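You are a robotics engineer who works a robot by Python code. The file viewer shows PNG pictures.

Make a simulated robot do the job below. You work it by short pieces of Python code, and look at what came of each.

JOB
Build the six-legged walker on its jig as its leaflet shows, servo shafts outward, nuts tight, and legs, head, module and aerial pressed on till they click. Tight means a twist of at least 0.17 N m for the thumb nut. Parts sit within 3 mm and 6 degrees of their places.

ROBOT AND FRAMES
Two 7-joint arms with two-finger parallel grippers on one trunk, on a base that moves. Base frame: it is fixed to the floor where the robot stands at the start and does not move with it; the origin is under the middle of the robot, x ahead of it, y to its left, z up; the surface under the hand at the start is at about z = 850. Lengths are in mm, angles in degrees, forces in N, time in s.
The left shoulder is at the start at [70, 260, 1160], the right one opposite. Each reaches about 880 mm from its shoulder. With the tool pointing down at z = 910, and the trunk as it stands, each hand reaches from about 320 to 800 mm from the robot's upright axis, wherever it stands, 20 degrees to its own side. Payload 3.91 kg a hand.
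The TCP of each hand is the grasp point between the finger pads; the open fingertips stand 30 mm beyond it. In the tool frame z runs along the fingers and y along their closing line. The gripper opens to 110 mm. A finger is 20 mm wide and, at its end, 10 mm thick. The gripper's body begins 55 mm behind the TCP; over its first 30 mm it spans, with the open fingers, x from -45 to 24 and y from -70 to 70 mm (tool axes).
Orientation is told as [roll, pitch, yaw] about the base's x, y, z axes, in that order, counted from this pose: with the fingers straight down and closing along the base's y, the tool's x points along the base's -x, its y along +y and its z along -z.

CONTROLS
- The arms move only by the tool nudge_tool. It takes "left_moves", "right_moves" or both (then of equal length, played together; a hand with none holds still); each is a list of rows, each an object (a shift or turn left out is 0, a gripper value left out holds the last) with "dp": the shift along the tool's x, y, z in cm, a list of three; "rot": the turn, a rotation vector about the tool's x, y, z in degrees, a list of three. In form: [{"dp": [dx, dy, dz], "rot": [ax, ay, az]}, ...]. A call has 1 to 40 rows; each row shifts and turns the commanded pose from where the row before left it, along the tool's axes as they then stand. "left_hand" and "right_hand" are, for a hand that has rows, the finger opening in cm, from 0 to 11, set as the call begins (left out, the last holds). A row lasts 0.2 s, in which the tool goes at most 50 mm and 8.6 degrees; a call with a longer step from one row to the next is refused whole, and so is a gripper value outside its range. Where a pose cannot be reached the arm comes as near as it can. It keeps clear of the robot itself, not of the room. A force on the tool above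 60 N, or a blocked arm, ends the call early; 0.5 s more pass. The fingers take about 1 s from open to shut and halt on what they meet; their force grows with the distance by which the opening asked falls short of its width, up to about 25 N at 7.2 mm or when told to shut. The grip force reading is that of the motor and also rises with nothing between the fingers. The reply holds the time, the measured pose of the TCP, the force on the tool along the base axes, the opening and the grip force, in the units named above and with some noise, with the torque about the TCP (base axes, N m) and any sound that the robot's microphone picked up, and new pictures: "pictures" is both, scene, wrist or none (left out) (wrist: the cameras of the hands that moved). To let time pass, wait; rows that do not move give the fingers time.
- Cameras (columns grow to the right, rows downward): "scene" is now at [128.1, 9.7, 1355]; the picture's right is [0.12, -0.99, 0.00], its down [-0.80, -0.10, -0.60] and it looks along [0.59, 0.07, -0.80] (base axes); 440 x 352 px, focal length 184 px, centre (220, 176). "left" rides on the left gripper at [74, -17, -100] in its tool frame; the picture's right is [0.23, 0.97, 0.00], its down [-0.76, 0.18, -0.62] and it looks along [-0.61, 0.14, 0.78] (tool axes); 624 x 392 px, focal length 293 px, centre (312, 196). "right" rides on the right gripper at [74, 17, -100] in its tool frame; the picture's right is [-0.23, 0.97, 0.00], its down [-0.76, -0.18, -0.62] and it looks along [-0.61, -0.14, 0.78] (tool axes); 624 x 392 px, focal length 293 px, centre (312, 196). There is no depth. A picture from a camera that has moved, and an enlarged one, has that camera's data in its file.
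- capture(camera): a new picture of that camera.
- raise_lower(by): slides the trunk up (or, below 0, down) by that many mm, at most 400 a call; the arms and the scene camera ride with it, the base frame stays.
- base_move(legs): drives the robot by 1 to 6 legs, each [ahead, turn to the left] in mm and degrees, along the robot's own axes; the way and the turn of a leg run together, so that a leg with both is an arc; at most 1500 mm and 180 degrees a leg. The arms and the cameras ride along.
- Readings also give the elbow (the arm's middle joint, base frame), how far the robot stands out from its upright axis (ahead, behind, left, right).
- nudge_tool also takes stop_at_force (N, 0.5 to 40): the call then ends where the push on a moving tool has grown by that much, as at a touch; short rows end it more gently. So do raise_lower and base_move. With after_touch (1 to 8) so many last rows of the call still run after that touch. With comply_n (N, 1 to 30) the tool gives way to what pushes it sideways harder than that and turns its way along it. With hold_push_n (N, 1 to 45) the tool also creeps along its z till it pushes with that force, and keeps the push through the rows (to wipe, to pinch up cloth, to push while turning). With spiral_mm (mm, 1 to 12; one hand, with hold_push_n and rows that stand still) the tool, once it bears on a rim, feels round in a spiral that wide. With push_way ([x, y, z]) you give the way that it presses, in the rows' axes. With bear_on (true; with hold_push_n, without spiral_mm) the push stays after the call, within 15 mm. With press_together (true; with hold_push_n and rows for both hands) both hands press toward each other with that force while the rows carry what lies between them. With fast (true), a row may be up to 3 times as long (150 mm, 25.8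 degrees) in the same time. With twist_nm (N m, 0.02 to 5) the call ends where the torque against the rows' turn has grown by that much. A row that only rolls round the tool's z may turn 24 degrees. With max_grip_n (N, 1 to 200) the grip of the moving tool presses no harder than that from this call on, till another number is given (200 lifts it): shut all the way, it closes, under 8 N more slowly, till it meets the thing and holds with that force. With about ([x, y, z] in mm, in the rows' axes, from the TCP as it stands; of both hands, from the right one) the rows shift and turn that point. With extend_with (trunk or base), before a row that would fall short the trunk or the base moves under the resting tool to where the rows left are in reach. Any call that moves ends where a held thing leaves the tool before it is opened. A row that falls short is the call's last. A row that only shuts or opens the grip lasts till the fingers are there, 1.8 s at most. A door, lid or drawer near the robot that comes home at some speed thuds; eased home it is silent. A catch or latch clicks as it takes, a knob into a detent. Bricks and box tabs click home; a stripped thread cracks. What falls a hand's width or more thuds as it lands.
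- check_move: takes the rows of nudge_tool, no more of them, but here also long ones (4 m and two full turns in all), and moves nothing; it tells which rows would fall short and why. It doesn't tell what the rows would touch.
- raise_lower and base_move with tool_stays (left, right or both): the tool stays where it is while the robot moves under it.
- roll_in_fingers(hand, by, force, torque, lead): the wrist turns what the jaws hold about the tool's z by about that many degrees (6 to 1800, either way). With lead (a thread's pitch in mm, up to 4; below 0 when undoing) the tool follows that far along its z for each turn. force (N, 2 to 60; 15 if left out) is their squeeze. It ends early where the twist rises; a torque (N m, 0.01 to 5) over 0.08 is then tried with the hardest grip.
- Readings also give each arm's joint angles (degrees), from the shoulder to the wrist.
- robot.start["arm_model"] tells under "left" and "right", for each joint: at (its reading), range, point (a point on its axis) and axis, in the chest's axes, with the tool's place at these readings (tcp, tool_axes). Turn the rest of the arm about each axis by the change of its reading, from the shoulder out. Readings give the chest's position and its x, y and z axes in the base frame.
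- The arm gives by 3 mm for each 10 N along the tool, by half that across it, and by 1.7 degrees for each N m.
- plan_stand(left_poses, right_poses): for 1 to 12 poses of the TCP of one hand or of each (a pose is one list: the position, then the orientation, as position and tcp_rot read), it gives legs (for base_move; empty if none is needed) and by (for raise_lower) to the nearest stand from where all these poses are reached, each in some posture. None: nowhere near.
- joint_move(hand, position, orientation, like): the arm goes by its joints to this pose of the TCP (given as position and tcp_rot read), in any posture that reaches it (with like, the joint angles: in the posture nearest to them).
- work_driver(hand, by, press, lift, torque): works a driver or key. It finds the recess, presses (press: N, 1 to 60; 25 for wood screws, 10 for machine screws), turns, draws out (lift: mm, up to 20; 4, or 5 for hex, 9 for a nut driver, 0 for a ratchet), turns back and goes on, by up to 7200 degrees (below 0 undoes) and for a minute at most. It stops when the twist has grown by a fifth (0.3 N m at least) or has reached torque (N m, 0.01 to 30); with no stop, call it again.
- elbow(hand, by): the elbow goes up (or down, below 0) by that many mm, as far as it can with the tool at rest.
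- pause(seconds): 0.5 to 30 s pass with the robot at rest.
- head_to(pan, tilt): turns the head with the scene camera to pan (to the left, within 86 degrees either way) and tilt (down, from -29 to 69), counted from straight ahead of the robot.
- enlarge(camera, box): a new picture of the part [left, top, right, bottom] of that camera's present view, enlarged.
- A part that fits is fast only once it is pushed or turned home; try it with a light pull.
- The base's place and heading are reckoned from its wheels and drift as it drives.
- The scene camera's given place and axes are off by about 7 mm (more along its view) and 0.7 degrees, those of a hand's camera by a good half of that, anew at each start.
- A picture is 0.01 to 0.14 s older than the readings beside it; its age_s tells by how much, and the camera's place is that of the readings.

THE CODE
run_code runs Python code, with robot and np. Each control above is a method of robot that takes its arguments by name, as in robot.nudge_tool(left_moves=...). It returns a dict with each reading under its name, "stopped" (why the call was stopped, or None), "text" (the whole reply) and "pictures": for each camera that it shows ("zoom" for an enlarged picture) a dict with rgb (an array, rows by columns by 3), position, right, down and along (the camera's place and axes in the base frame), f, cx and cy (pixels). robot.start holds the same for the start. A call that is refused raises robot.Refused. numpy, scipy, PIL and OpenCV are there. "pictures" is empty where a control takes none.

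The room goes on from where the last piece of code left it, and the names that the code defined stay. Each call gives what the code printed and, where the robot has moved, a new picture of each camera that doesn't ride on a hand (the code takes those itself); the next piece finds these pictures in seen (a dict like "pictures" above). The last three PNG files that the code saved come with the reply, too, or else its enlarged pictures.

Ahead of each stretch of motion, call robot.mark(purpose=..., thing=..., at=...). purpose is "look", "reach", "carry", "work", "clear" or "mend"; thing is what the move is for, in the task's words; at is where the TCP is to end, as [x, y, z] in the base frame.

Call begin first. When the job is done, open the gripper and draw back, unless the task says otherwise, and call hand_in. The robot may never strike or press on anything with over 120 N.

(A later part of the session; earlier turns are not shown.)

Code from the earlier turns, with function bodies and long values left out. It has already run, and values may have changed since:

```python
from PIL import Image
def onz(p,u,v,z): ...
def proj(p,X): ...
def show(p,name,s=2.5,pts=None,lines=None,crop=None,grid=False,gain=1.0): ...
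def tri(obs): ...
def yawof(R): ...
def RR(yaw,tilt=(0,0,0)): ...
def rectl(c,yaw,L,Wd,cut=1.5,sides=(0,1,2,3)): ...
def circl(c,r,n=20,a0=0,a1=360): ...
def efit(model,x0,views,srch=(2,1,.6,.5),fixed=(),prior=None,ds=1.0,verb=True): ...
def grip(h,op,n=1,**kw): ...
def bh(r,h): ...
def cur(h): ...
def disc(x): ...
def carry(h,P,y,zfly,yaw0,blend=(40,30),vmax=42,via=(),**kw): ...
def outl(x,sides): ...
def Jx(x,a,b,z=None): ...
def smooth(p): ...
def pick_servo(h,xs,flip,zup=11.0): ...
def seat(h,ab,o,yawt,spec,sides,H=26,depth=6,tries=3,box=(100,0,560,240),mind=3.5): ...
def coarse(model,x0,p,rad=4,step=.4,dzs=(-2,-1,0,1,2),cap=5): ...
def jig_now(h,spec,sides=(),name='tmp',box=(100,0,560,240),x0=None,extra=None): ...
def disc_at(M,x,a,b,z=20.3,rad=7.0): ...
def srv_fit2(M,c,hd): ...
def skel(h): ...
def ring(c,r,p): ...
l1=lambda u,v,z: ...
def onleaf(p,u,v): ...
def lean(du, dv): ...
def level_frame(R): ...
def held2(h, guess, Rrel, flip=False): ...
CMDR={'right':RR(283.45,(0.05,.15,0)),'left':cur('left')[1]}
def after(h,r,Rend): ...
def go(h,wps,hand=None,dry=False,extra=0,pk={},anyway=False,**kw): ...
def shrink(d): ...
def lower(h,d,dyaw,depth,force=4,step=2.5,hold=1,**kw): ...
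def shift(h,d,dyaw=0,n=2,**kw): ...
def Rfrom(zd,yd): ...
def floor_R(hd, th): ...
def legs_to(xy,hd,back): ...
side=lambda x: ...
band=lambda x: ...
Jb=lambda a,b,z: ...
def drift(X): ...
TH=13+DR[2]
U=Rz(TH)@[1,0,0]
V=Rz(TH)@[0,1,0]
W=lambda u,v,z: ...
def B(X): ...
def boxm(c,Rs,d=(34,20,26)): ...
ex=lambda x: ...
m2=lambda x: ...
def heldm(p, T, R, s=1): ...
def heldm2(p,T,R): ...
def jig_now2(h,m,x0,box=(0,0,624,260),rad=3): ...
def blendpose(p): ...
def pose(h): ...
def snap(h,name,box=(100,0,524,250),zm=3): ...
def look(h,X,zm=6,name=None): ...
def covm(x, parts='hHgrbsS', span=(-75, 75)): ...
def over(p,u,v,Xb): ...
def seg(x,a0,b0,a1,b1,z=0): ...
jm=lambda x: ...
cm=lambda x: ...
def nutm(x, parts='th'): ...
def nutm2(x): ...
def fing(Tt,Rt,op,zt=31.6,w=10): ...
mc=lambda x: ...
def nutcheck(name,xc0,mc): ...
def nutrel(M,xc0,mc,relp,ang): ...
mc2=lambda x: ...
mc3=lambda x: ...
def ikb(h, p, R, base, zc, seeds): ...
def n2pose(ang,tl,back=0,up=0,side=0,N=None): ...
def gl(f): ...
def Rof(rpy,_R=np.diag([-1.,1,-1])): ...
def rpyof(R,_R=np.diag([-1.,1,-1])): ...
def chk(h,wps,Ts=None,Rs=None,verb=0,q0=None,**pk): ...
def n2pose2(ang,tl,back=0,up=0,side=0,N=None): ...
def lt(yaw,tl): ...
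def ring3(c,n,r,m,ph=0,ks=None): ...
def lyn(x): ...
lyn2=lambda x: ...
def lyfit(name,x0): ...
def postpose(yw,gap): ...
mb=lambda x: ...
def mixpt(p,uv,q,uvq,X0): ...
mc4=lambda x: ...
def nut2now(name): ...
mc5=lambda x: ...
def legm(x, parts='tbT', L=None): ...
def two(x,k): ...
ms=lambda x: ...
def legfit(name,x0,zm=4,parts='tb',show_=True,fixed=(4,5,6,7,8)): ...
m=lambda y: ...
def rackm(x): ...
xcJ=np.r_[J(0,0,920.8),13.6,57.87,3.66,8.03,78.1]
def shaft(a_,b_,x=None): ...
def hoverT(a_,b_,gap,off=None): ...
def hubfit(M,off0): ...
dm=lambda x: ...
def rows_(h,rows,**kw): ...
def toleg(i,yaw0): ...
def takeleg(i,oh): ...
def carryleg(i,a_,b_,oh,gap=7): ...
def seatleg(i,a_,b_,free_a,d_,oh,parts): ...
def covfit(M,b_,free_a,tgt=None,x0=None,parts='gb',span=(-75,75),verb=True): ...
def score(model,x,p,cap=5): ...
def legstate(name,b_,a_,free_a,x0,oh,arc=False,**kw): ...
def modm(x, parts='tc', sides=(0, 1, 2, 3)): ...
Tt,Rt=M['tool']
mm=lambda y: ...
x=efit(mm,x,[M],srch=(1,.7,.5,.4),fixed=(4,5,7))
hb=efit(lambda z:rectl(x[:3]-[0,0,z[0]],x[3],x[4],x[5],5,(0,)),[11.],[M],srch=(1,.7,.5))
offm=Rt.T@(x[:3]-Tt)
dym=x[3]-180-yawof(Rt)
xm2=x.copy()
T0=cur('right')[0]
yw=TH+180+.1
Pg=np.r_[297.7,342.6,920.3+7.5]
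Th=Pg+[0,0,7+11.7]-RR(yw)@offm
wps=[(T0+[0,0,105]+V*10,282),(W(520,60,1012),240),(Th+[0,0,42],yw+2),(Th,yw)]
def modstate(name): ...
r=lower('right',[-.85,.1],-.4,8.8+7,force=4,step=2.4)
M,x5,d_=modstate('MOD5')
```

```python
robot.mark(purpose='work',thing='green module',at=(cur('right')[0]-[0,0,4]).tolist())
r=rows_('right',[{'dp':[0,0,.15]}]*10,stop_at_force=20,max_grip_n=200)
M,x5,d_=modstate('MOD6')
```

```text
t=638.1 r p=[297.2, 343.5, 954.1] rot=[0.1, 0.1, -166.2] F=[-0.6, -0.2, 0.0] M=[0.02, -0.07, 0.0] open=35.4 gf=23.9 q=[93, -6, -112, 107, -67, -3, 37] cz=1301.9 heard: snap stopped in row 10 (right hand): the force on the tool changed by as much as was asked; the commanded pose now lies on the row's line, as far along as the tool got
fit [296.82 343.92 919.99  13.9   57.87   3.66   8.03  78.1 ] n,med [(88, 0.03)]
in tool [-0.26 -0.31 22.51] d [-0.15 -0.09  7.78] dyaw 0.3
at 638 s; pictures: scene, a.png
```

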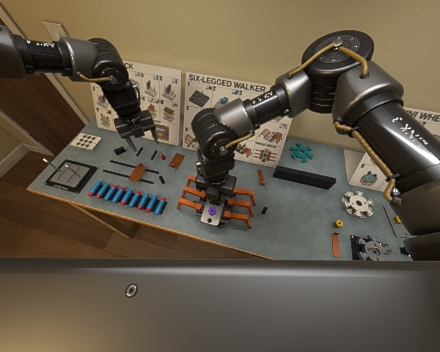

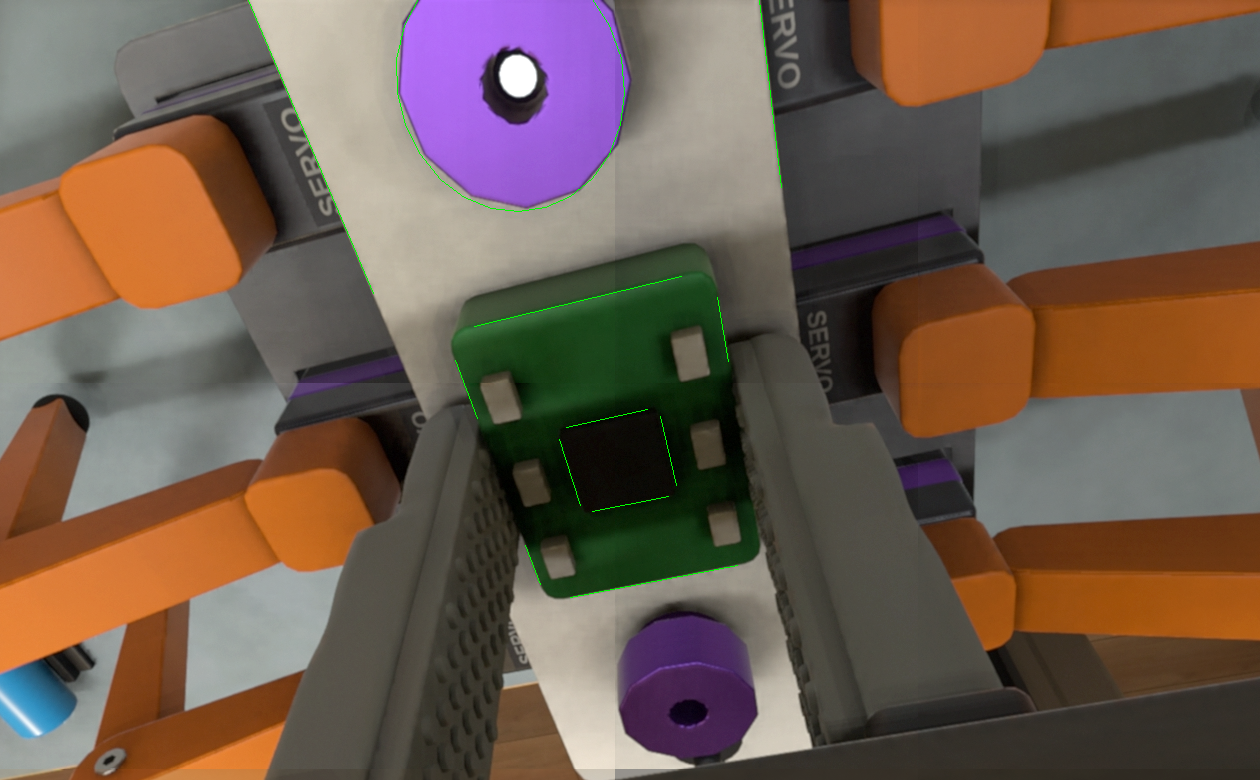

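```python
r=rows_('right',[{'dp':[0,0,-.09]}]*6,stop_at_force=4)
M,x5,d_=modstate('MOD7')
assert r['stopped'] and d_[2]>6.8
T0=cur('right')[0];Tp=W(450,-40,1010)
robot.mark(purpose='clear',thing='green module',at=Tp.tolist())
grip('right',44)
r=go('right',[(T0+[0,0,62],193),(Tp,180)],pk=dict(yaw0=194,vmax=42,blend=35));bh(r,'right')
AE=W(529,547,860);HD=W(508,748,860)
q1=look('scene',AE+[0,0,15],6,'SA1');q2=look('scene',HD,6,'SH1')
show(q1,'a.png',2.4,gain=1.3);show(q2,'b.png',2.4,gain=1.3)
ML=snap('left','LA1',box=(0,0,624,300),zm=2);show(ML,'c.png',1,gain=1.3)
```

```text
t=639.4 r p=[297.4, 343.2, 954.1] rot=[0.1, -0.1, -166.3] F=[-0.8, -1.3, 0.5] M=[0.05, -0.03, 0.0] open=35.4 gf=25.0 q=[93, -6, -112, 107, -67, -3, 37] cz=1302.3 stopped in row 4 (right hand): the force on the tool changed by as much as was asked; the commanded pose now lies on the row's line, as far along as the tool got
fit [297.24 343.71 919.95  13.86  57.87   3.66   8.03  78.1 ] n,med [(95, 0.03)]
in tool [-0.21 -0.29 22.4 ] d [0.17 0.02 7.73] dyaw 0.2
t=642.5 r p=[446.6, 71.8, 1008.5] rot=[-0.3, 0.1, 179.9] F=[0.1, 0.4, -0.3] M=[-0.02, 0.0, -0.01] open=44.4 gf=0.1 q=[102, 46, -116, 135, -72, -6, 25] cz=1303.4
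at 643 s; pictures: scene, a.png, b.png, c.png
```

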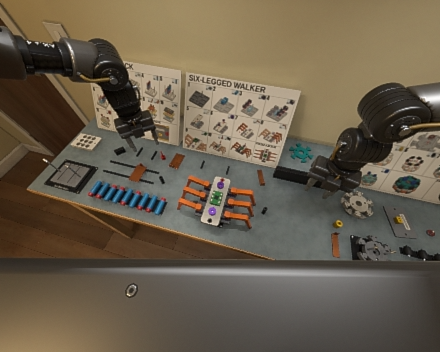

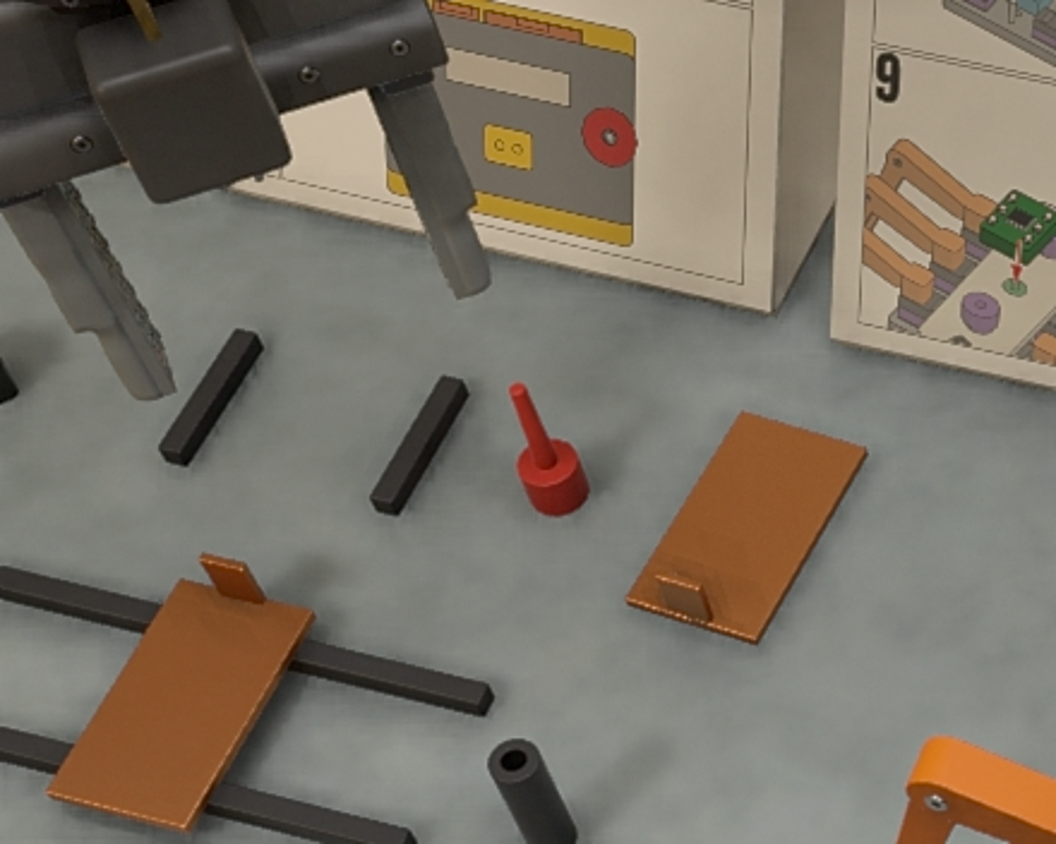

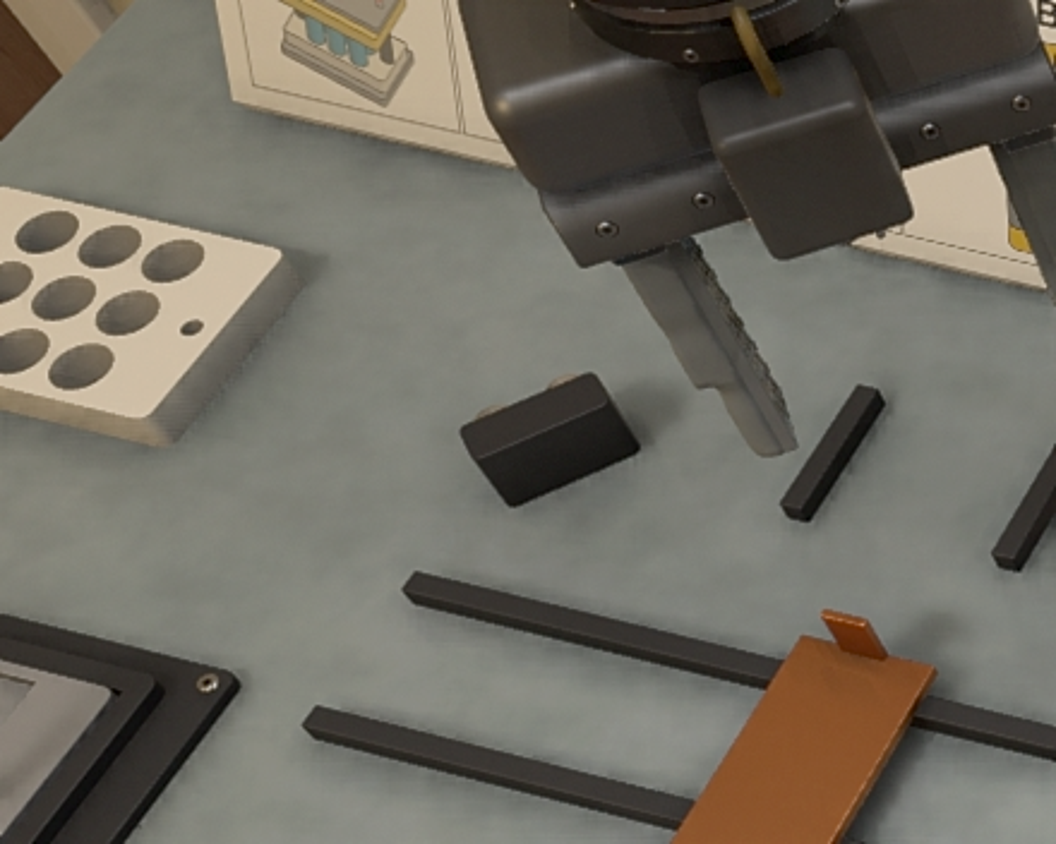

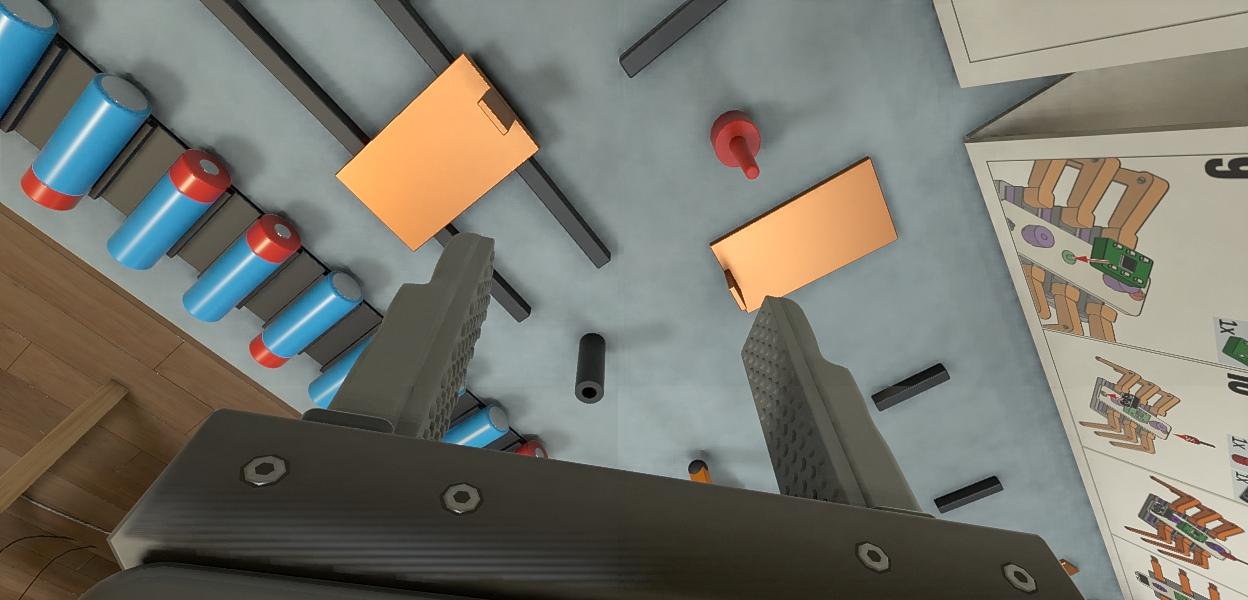

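```python
pa=look('left',AE+[0,0,10],6,'LA2');show(pa,'a.png',2,gain=1.2)
s=look('scene',W(596+.56*45,270,893),6);s1=Image.fromarray(np.asarray(s['rgb'])).resize((1100,880),Image.BICUBIC)
s=look('scene',W(596+.56*45,140,893),6);s2=Image.fromarray(np.asarray(s['rgb'])).resize((1100,880),Image.BICUBIC)
s=look('scene',W(596+.56*50,330,898),6);s3=Image.fromarray(np.asarray(s['rgb'])).resize((1100,880),Image.BICUBIC)
s3.save('b.png');s2.save('c.png')
```

```text
at 643 s; pictures: a.png, b.png, c.png
```

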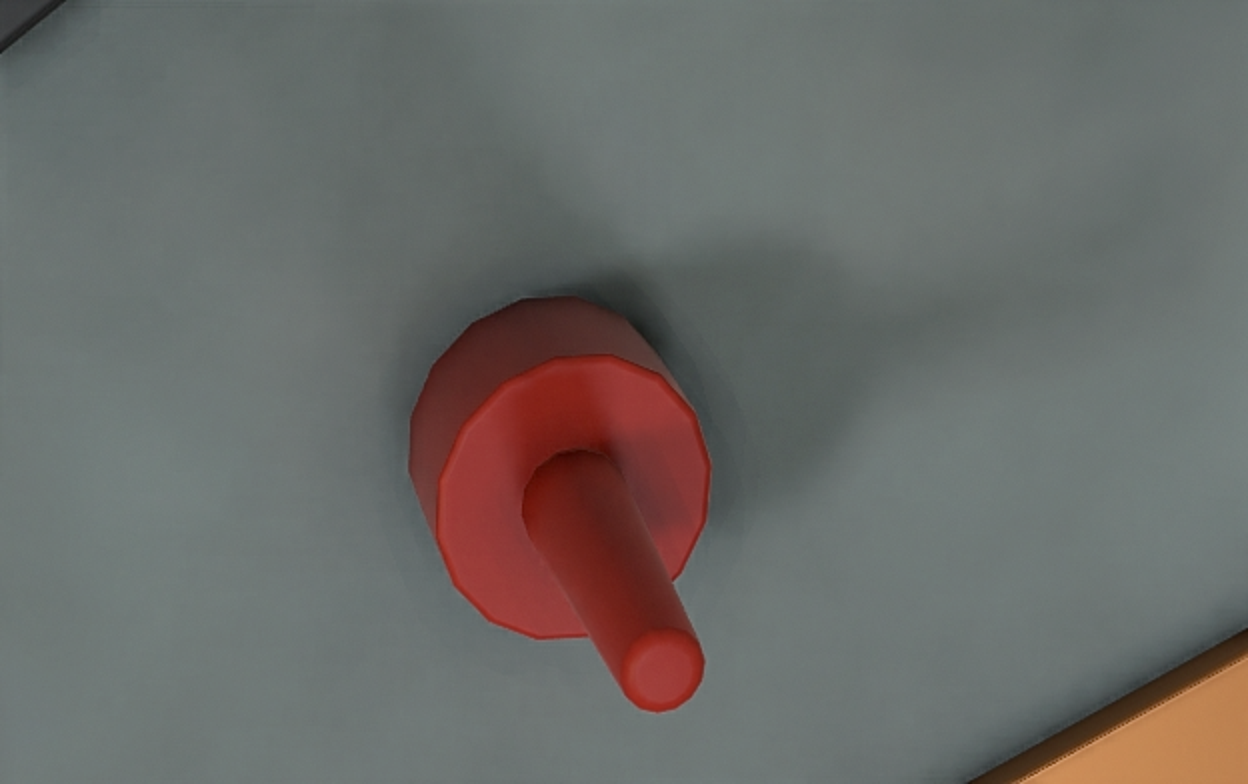

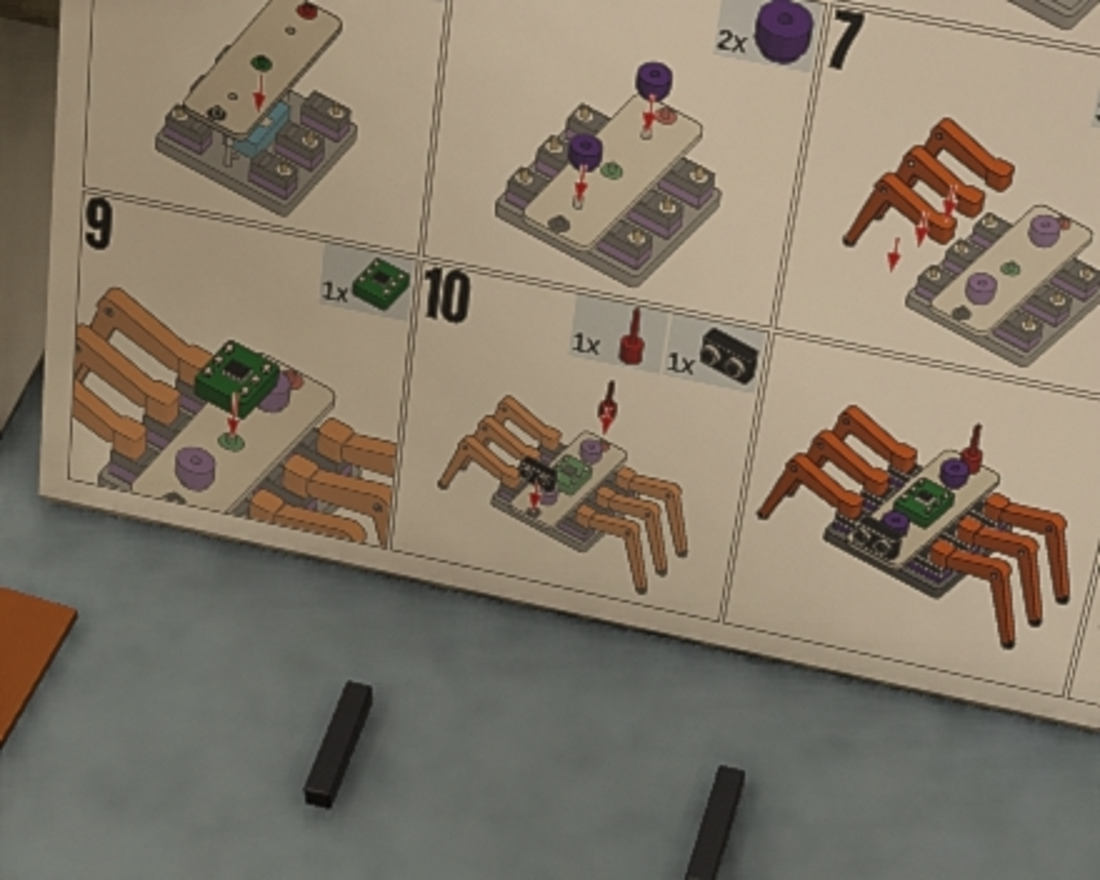

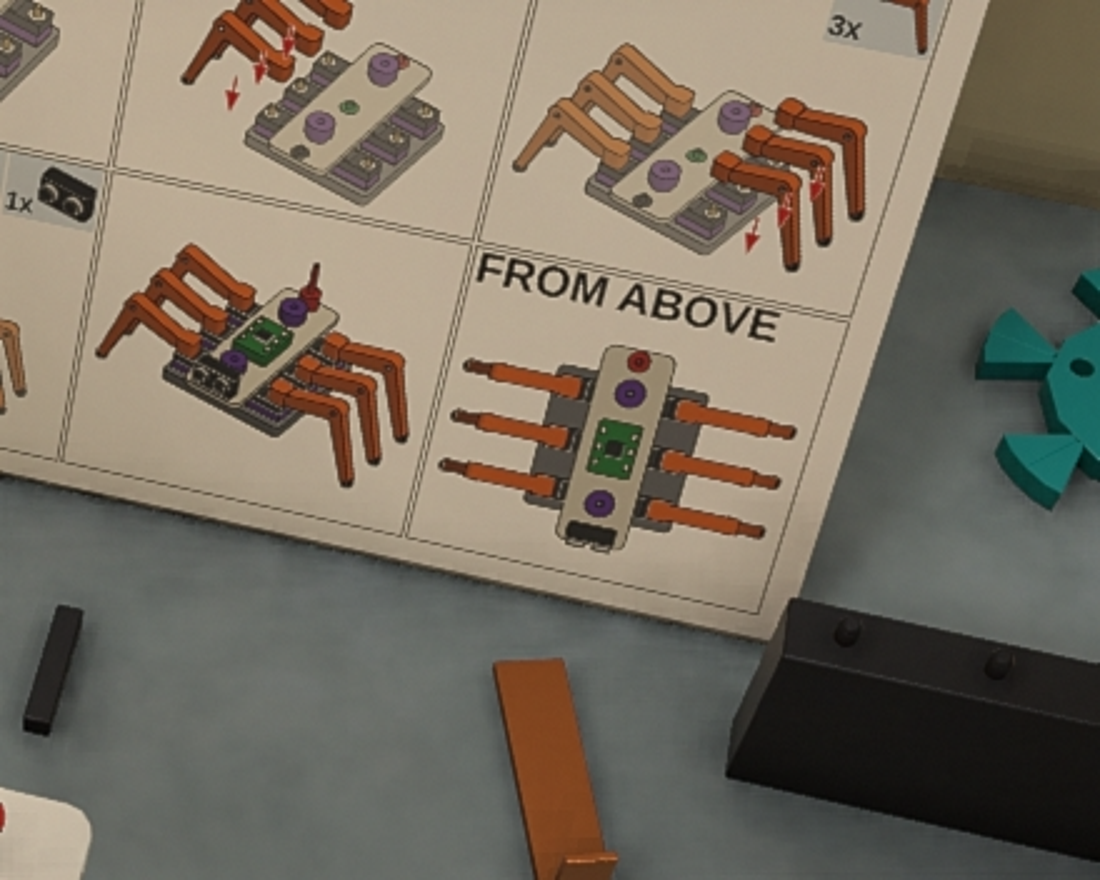

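```python
def aerm(x,az=None,parts='tr'):
    # top centre of the base, r, base height, rod length, rod tip r
    o=[]
    if 't' in parts:o+=circl(x[:3],x[3],20,az-125,az+125) if az is not None else circl(x[:3],x[3],24)
    if 'b' in parts:o+=circl(np.array(x[:3])-[0,0,x[4]],x[3],10,az-65,az+65)
    if 'r' in parts:o+=circl(np.array(x[:3])+[0,0,x[5]],x[6],12)
    return o
def azto(p,X): d=np.array(p['position'])-X;return np.degrees(np.arctan2(d[1],d[0]))
Xa,e=tri([(pa,575/2,497/2),(q1,548/2.4,462/2.4)]);Xt,e2=tri([(pa,664/2,670/2),(q1,518/2.4,390/2.4)]);print(Xa,e,Xt,e2)
vs=[pa,q1];azs=[azto(v_,Xa) for v_ in vs]
xa=efit(lambda x,k:aerm(x,azs[k],'tbr' if k==0 else 'tb'),np.r_[Xa,9.7,16,Xt[2]-Xa[2],2.4],vs,srch=(1.5,1,.6,.5));print(B(xa[:3]))
show(pa,'a.png',1.5,gain=1.2,lines=aerm(xa,azs[0],'tbr'));show(q1,'b.png',6,crop=(150,140,280,240),gain=1.3,lines=aerm(xa,azs[1],'tbr'))
print('rail',[B(onz(q1,u/2.4,v/2.4,854)).round() for u,v in((372,497),(396,503),(446,376),(467,381))],'plate',[B(onz(q1,u/2.4,v/2.4,850)).round() for u,v in((627,600),(742,411))])
```

```text
[380.55 654.67 864.45] [0.28 0.28] [380.35 654.5  898.15] [0.26 0.26]
fit [380.1  654.62 864.76   8.95  15.34  33.51   2.44] n,med [(71, 0.05), (58, 0.2)]
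[523.16 541.27 864.76]
rail [array([504., 592., 854.]), array([504., 584., 854.]), array([553., 591., 854.]), array([553., 584., 854.])] plate [array([492., 505., 850.]), array([568., 500., 850.])]
at 643 s; pictures: a.png, b.png
```

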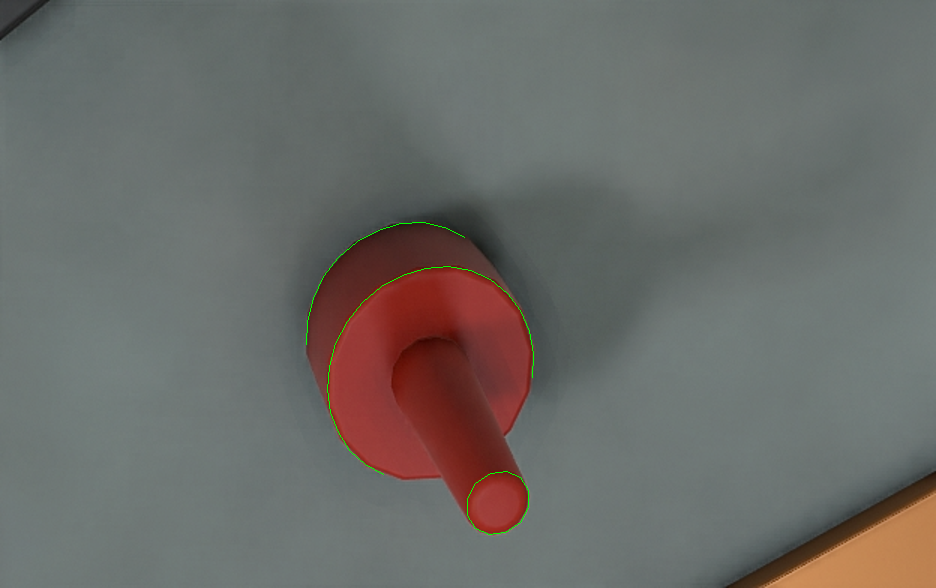

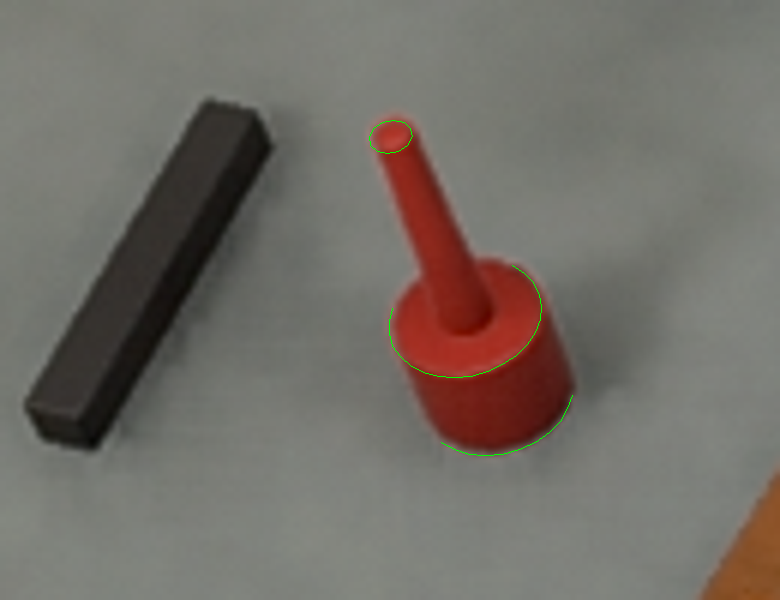

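```python
vv=[(565,356),(612,355),(660,374),(695,413),(711,465),(705,524),(540,639),(490,622),(453,584),(437,533),(443,478),(467,423),(510,380)]
an=np.array([np.degrees(np.arctan2(*((onz(pa,u/2,v/2,xa[2])-xa[:3])[[1,0]]))) for u,v in vv]);print(an.round(1),(an%22.5).round(1))
ph=np.degrees(np.angle(np.exp(1j*np.radians(an*16)).mean()))/16;yw=ph+22.5*round((225-ph)/22.5);print(ph,yw)
CMDR['left']=cur('left')[1]
Tg=np.r_[xa[:2],854.5+31.6]
robot.mark(purpose='reach',thing='red aerial',at=Tg.tolist())
r=go('left',[(Tg+[0,0,75],yw),(Tg,yw)],hand=32,pk=dict(yaw0=235,vmax=28,blend=30));bh(r,'left')
def aerfit(name,x0,parts='tbr',zm=3):
    p=look('left',x0[:3]+[0,0,8],zm,name);Tt,Rt=p['tool'];az=azto(p,x0[:3]);m=lambda x:aerm(x,az,parts)
    x=coarse(m,x0,p,rad=3);x=efit(m,x,[p],srch=(1,.7,.5,.4),fixed=(3,4,5,6));show(p,'a.png',1.8,gain=1.3,lines=m(x));print('in tool',Rt.T@(x[:3]-Tt));return p,x
p,x=aerfit('LA3',xa)
```

```text
[  78.2   59.2   37.5   15.2   -7.3  -31.1 -119.9 -143.5 -167.   170.3  148.   124.6  101.5] [10.7 14.2 15.  15.2 15.2 13.9 15.1 14.  13.  12.8 13.  12.1 11.5]
-8.972440148936041 216.02755985106396
t=644.5 l p=[381.5, 655.4, 886.1] rot=[0.0, 0.0, -144.1] F=[-0.2, -0.8, -0.2] M=[0.01, -0.01, 0.01] open=32.3 gf=0.1 q=[88, 19, -124, 68, -57, 11, -31] cz=1303.5
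fit [380.08 655.42 863.81   8.95  15.34  33.51   2.44] n,med [(69, 0.06)]
in tool [-0.75 -0.45 22.23]
at 644 s; pictures: scene, a.png
```

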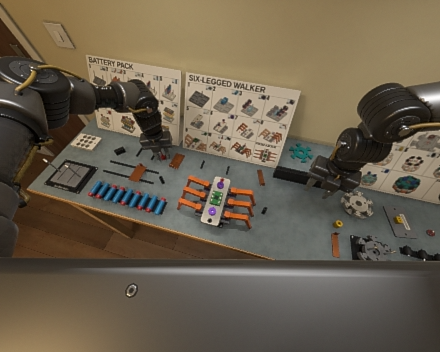

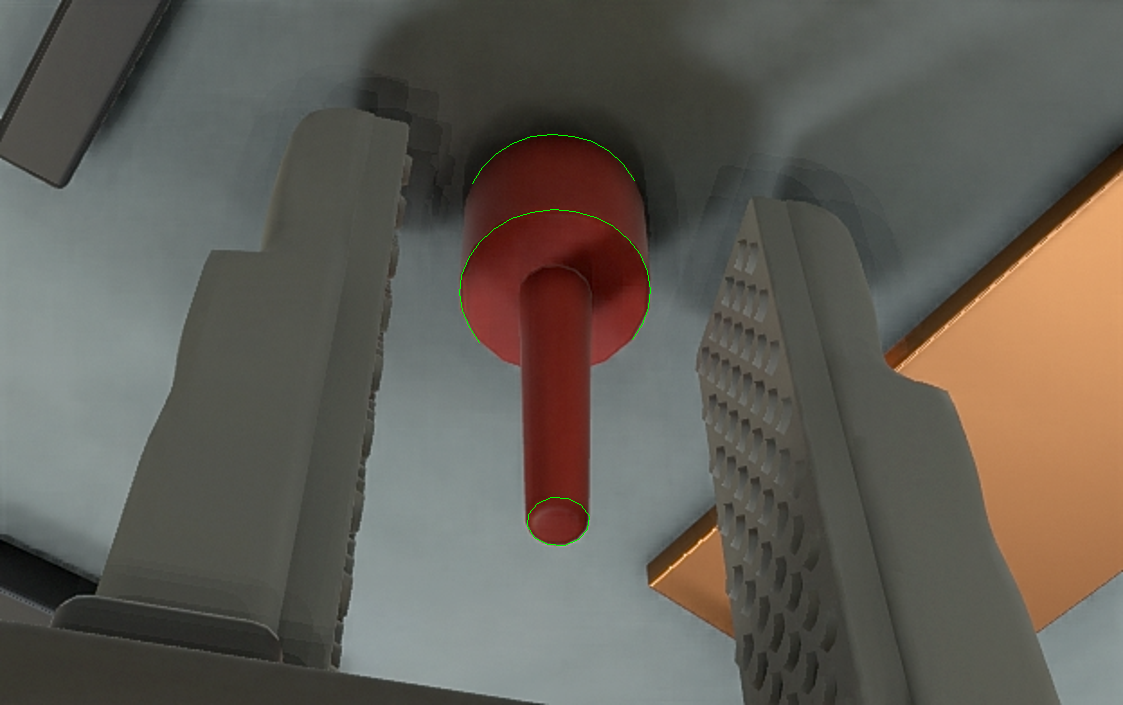

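```python
Tt,Rt=p['tool'];r=shift('left',Rt@[-.5,-.4,3.5],n=1)
p,x=aerfit('LA4',x);oa0=p['tool'][1].T@(x[:3]-p['tool'][0])
r=grip('left',0,max_grip_n=13);bh(r,'left')
p,x=aerfit('LA5',x);Tt,Rt=p['tool'];offa=Rt.T@(x[:3]-Tt)
```

```text
t=645.1 l p=[381.0, 654.6, 883.7] rot=[0.0, 0.1, -144.1] F=[-0.4, 0.1, 0.4] M=[0.0, 0.02, -0.01] open=32.3 gf=0.0 q=[88, 19, -124, 68, -57, 10, -31] cz=1303.4
fit [380.52 654.74 863.53   8.95  15.34  33.51   2.44] n,med [(69, 0.08)]
in tool [-0.13 -0.05 20.01]
t=646.2 l p=[380.1, 653.9, 884.1] rot=[0.0, 0.1, -144.1] F=[0.3, 0.1, 0.8] M=[-0.01, 0.0, 0.01] open=17.4 gf=11.4 q=[88, 19, -124, 68, -57, 10, -31] cz=1303.4
fit [380.57 654.85 864.49   8.95  15.34  33.51   2.44] n,med [(62, 0.07)]
in tool [ 0.74  0.13 19.12]
at 646 s; pictures: scene, a.png
```

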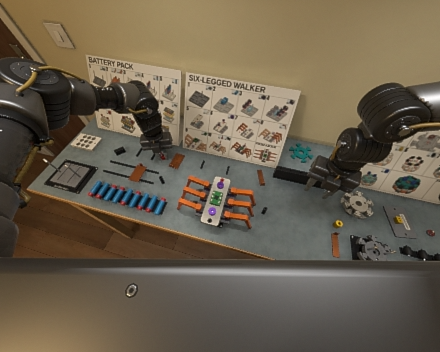

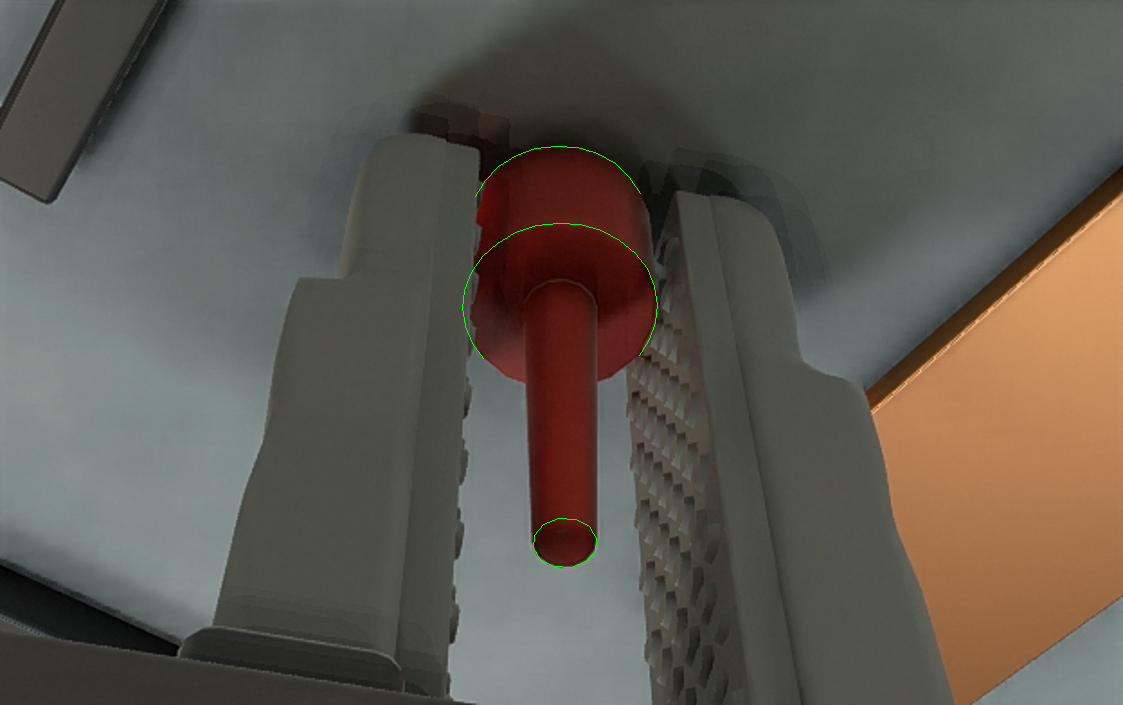

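```python
offa=np.array([.4,.1,19.5]);T0=cur('left')[0];yw=TH+180
Pr=Jx(np.r_[297.5,342.6,920.2,13.8],78.1,0,7.5);Th=Pr+[0,0,7+15.7]-RR(yw)@offa
robot.mark(purpose='carry',thing='red aerial',at=(Th-[0,0,14.5]).tolist())
wps=[(T0+[0,0,110]-V*25,212),(Th+[0,0,45]+U*6+V*8,yw+1),(Th,yw)]
r=go('left',wps,pk=dict(yaw0=216,vmax=30,wmax=7,blend=[55,26],ramp=3));bh(r,'left')
ML=snap('left','LA6',box=(130,0,520,270),zm=3);Tt,Rt=ML['tool']
x=xa.copy();x[:3]=Tt+Rt@offa
show(ML,'a.png',1.05,gain=1.2,lines=covm(xcJ,'rsS',span=(20,85))+aerm(x,azto(ML,x[:3]),'tbr'))
q=look('scene',Pr+[0,0,10],6,'SA2');show(q,'b.png',5,gain=1.3,crop=(120,90,320,270))
```

```text
t=650.0 l p=[372.9, 360.5, 969.4] rot=[-0.1, 0.1, -166.3] F=[0.1, 0.0, -0.3] M=[0.03, -0.02, 0.02] open=17.3 gf=12.0 q=[96, -3, -113, 95, -67, 3, -7] cz=1303.4
at 650 s; pictures: scene, a.png, b.png
```

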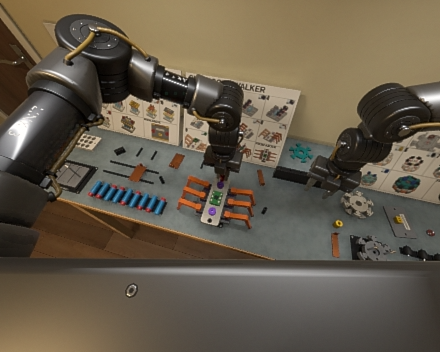

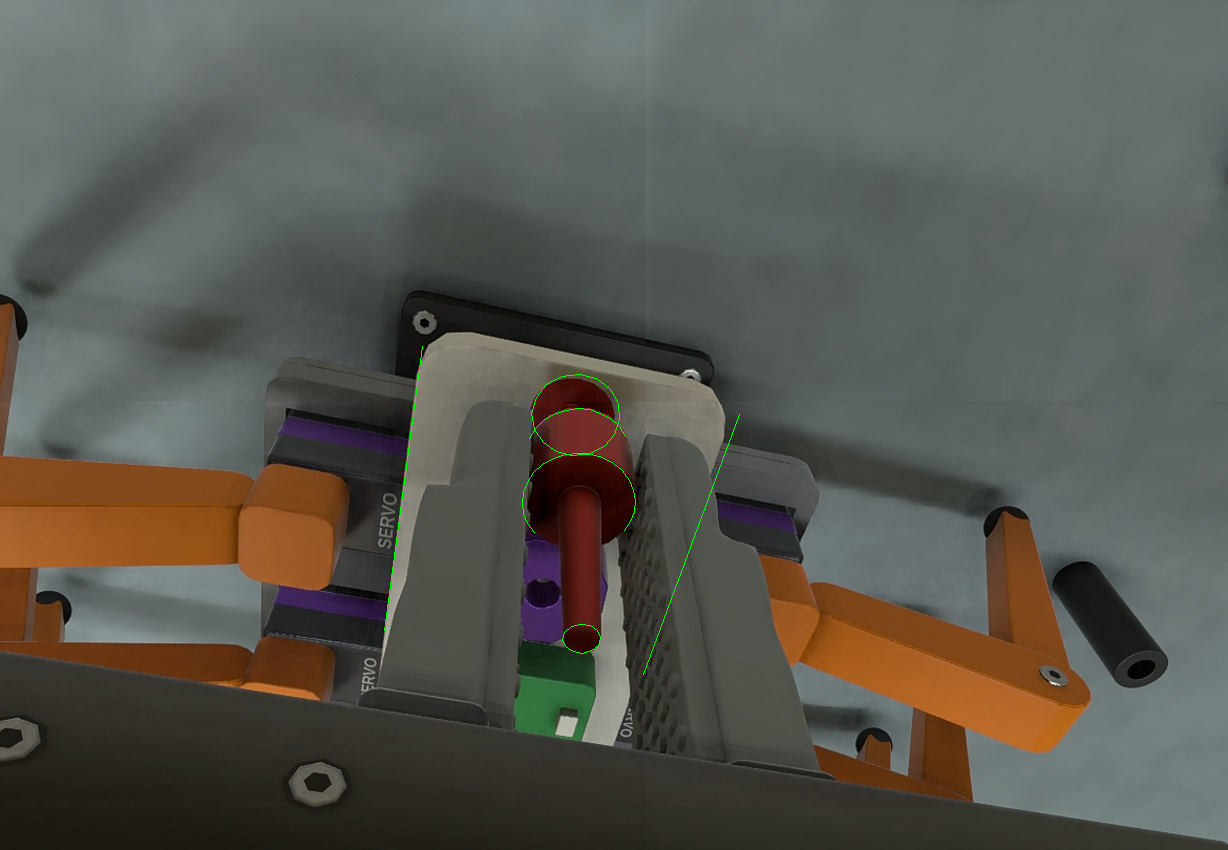

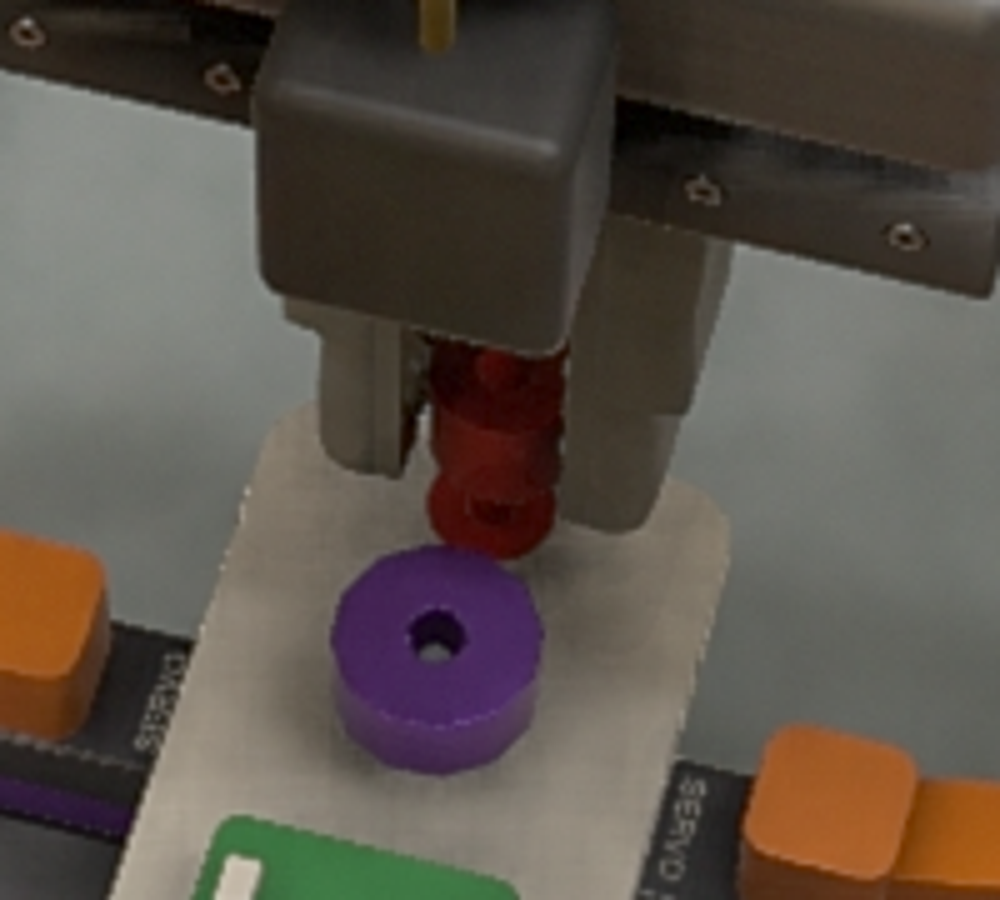

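```python
def aerstate(show_=True):
    p=look('left',Pr+[0,0,8],5,'LA7');q=look('scene',Pr+[0,0,10],6,'SA3');Tt,Rt=p['tool'];vs=[p,q];az=[azto(v_,Pr) for v_ in vs]
    md=lambda x,k:circl(x[:3],8.03,12,az[k]-(70 if k==0 else 85),az[k]+(70 if k==0 else 85))
    ma=lambda x,k:(aerm(x,az[0],'br')+circl(x[:3],x[3],10,az[0]-65,az[0]+65)) if k==0 else circl(x[:3],x[3],10,az[1]-65,az[1]+65)+circl(np.array(x[:3])-[0,0,x[4]],x[3],10,az[1]-65,az[1]+65)
    D=[];A=[]
    for k in (0,1):
        x=coarse(lambda y:md(y,k),Pr-[0,0,7.5],vs[k],rad=3,dzs=(0,));D.append(efit(lambda y:md(y,k),x,[vs[k]],srch=(.8,.6,.5),fixed=(2,),verb=False))
        x=xa.copy();x[:3]=Tt+Rt@offa;x=coarse(lambda y:ma(y,k),x,vs[k],rad=3,dzs=(0,));A.append(efit(lambda y:ma(y,k),x,[vs[k]],srch=(.8,.6,.5),fixed=(2,3,4,5,6),verb=False))
    Xd,e=tri([(vs[k],*proj(vs[k],D[k][:3])) for k in (0,1)]);Xa,e2=tri([(vs[k],*proj(vs[k],A[k][:3]-[0,0,8])) for k in (0,1)])
    print('disc',Xd,e,'aerial mid',Xa,e2,'per view',D[0][:2]-A[0][:2],D[1][:2]-A[1][:2]);d=Xd-(Xa-[0,0,7.6]);print('d',d)
    show(p,'a.png',1.5,gain=1.5,lines=md(D[0],0)+ma(A[0],0));show(q,'b.png',8,gain=1.6,crop=(170,130,270,230),lines=md(D[1],1)+ma(A[1],1));return d
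d_=aerstate()
```

```text
disc [372.92 361.7  921.31] [0.11 0.11] aerial mid [373.81 361.02 943.17] [0.05 0.05] per view [-0.66  0.88] [-1.09  0.52]
d [ -0.89   0.69 -14.26]
at 650 s; pictures: a.png, b.png
```

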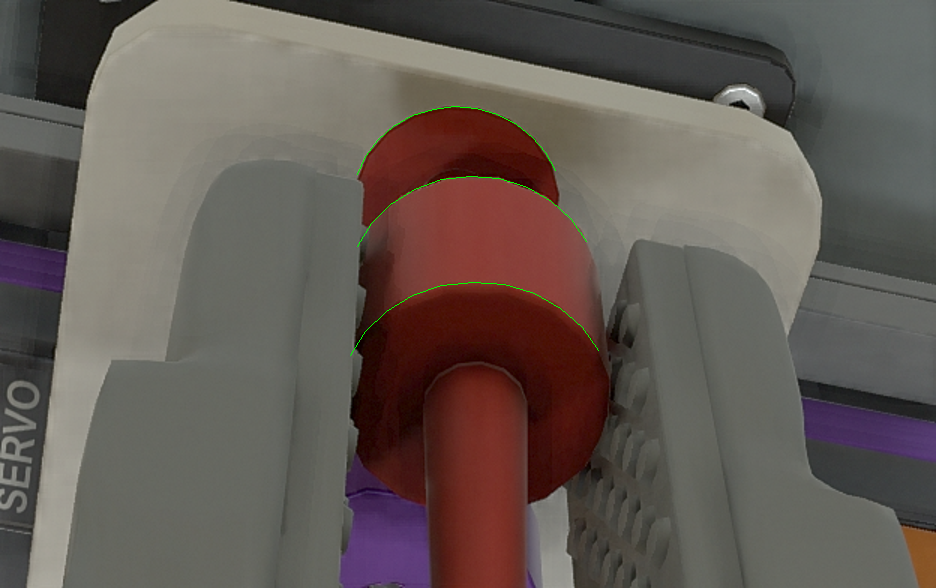

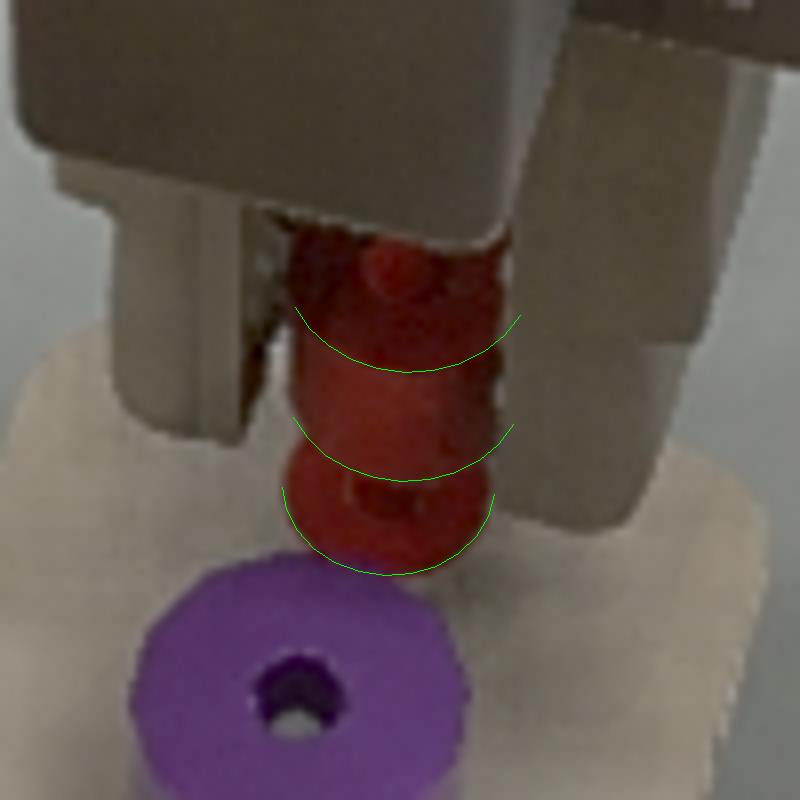

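```python
za=cur('left')[0][2]
r=lower('left',[-.85,.7],0,13.5,force=4,step=2.3)
Tt,Rt=cur('left');print('sank',za-Tt[2])
p=look('left',Pr,5,'LA8');show(p,'a.png',1.5,gain=1.5)
q=look('scene',Pr+[0,0,10],6);show(q,'b.png',8,gain=1.6,crop=(170,130,270,230))
```

```text
t=651.8 l p=[372.7, 361.5, 956.5] rot=[0.0, 0.0, -166.2] F=[-0.4, 0.6, 1.6] M=[0.01, 0.02, -0.03] open=17.3 gf=12.2 q=[94, -3, -114, 94, -66, 2, -8] cz=1303.4
sank 12.926949445250898
at 652 s; pictures: scene, a.png, b.png
```

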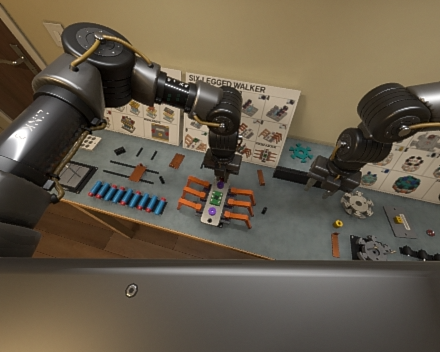

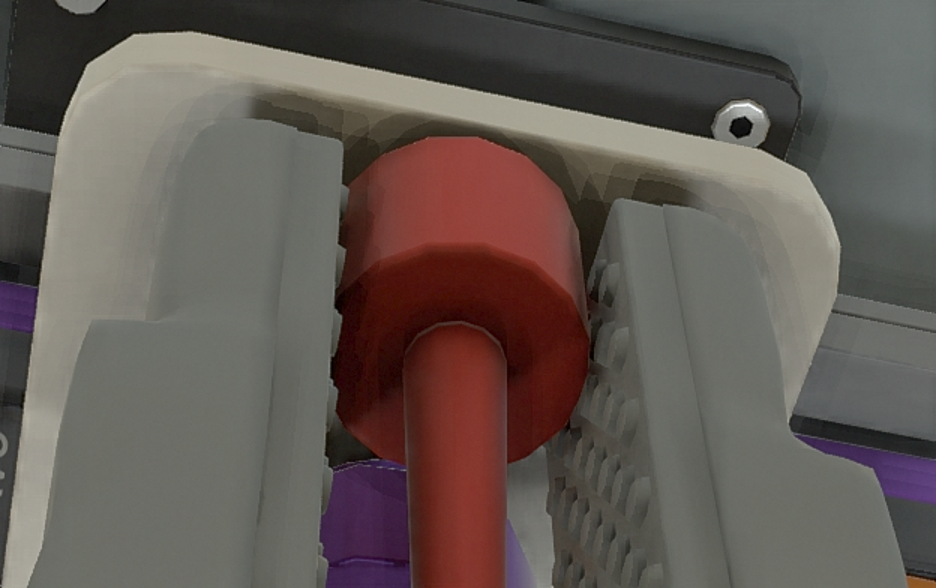

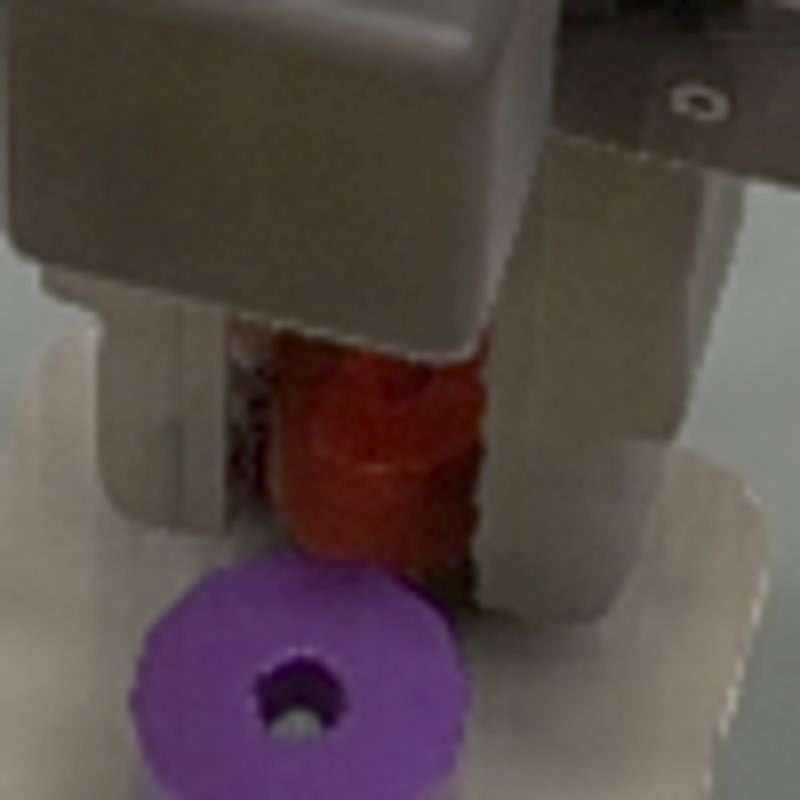

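```python
robot.mark(purpose='work',thing='red aerial',at=(Tt-[0,0,1.5]).tolist())
r=rows_('left',[{'dp':[0,0,.15]}]*8,stop_at_force=20,max_grip_n=200)
if 'snap' in r['text']:
    r=rows_('left',[{'dp':[0,0,-.09]}]*6,stop_at_force=4)
p=look('left',Pr,5,'LA9');show(p,'a.png',1.5,gain=1.5)
q2=look('scene',HD,6,'SH2');show(q2,'b.png',6,gain=2.0,crop=(140,110,320,250))
```

```text
t=654.2 l p=[371.7, 362.2, 950.5] rot=[-0.1, 0.1, -166.2] F=[-3.6, 0.0, 3.7] M=[0.03, -0.01, 0.0] open=17.3 gf=24.7 q=[93, -3, -114, 94, -66, 2, -8] cz=1303.7 heard: snap stopped in row 8 (left hand): the force on the tool changed by as much as was asked; the commanded pose now lies on the row's line, as far along as the tool got
t=655.6 l p=[371.6, 362.7, 950.5] rot=[-0.1, 0.1, -166.2] F=[-1.1, 0.3, 0.0] M=[0.02, -0.05, 0.0] open=17.3 gf=24.9 q=[93, -3, -114, 94, -66, 2, -8] cz=1303.0 stopped in row 5 (left hand): the force on the tool changed by as much as was asked; the commanded pose now lies on the row's line, as far along as the tool got
at 656 s; pictures: scene, a.png, b.png
```

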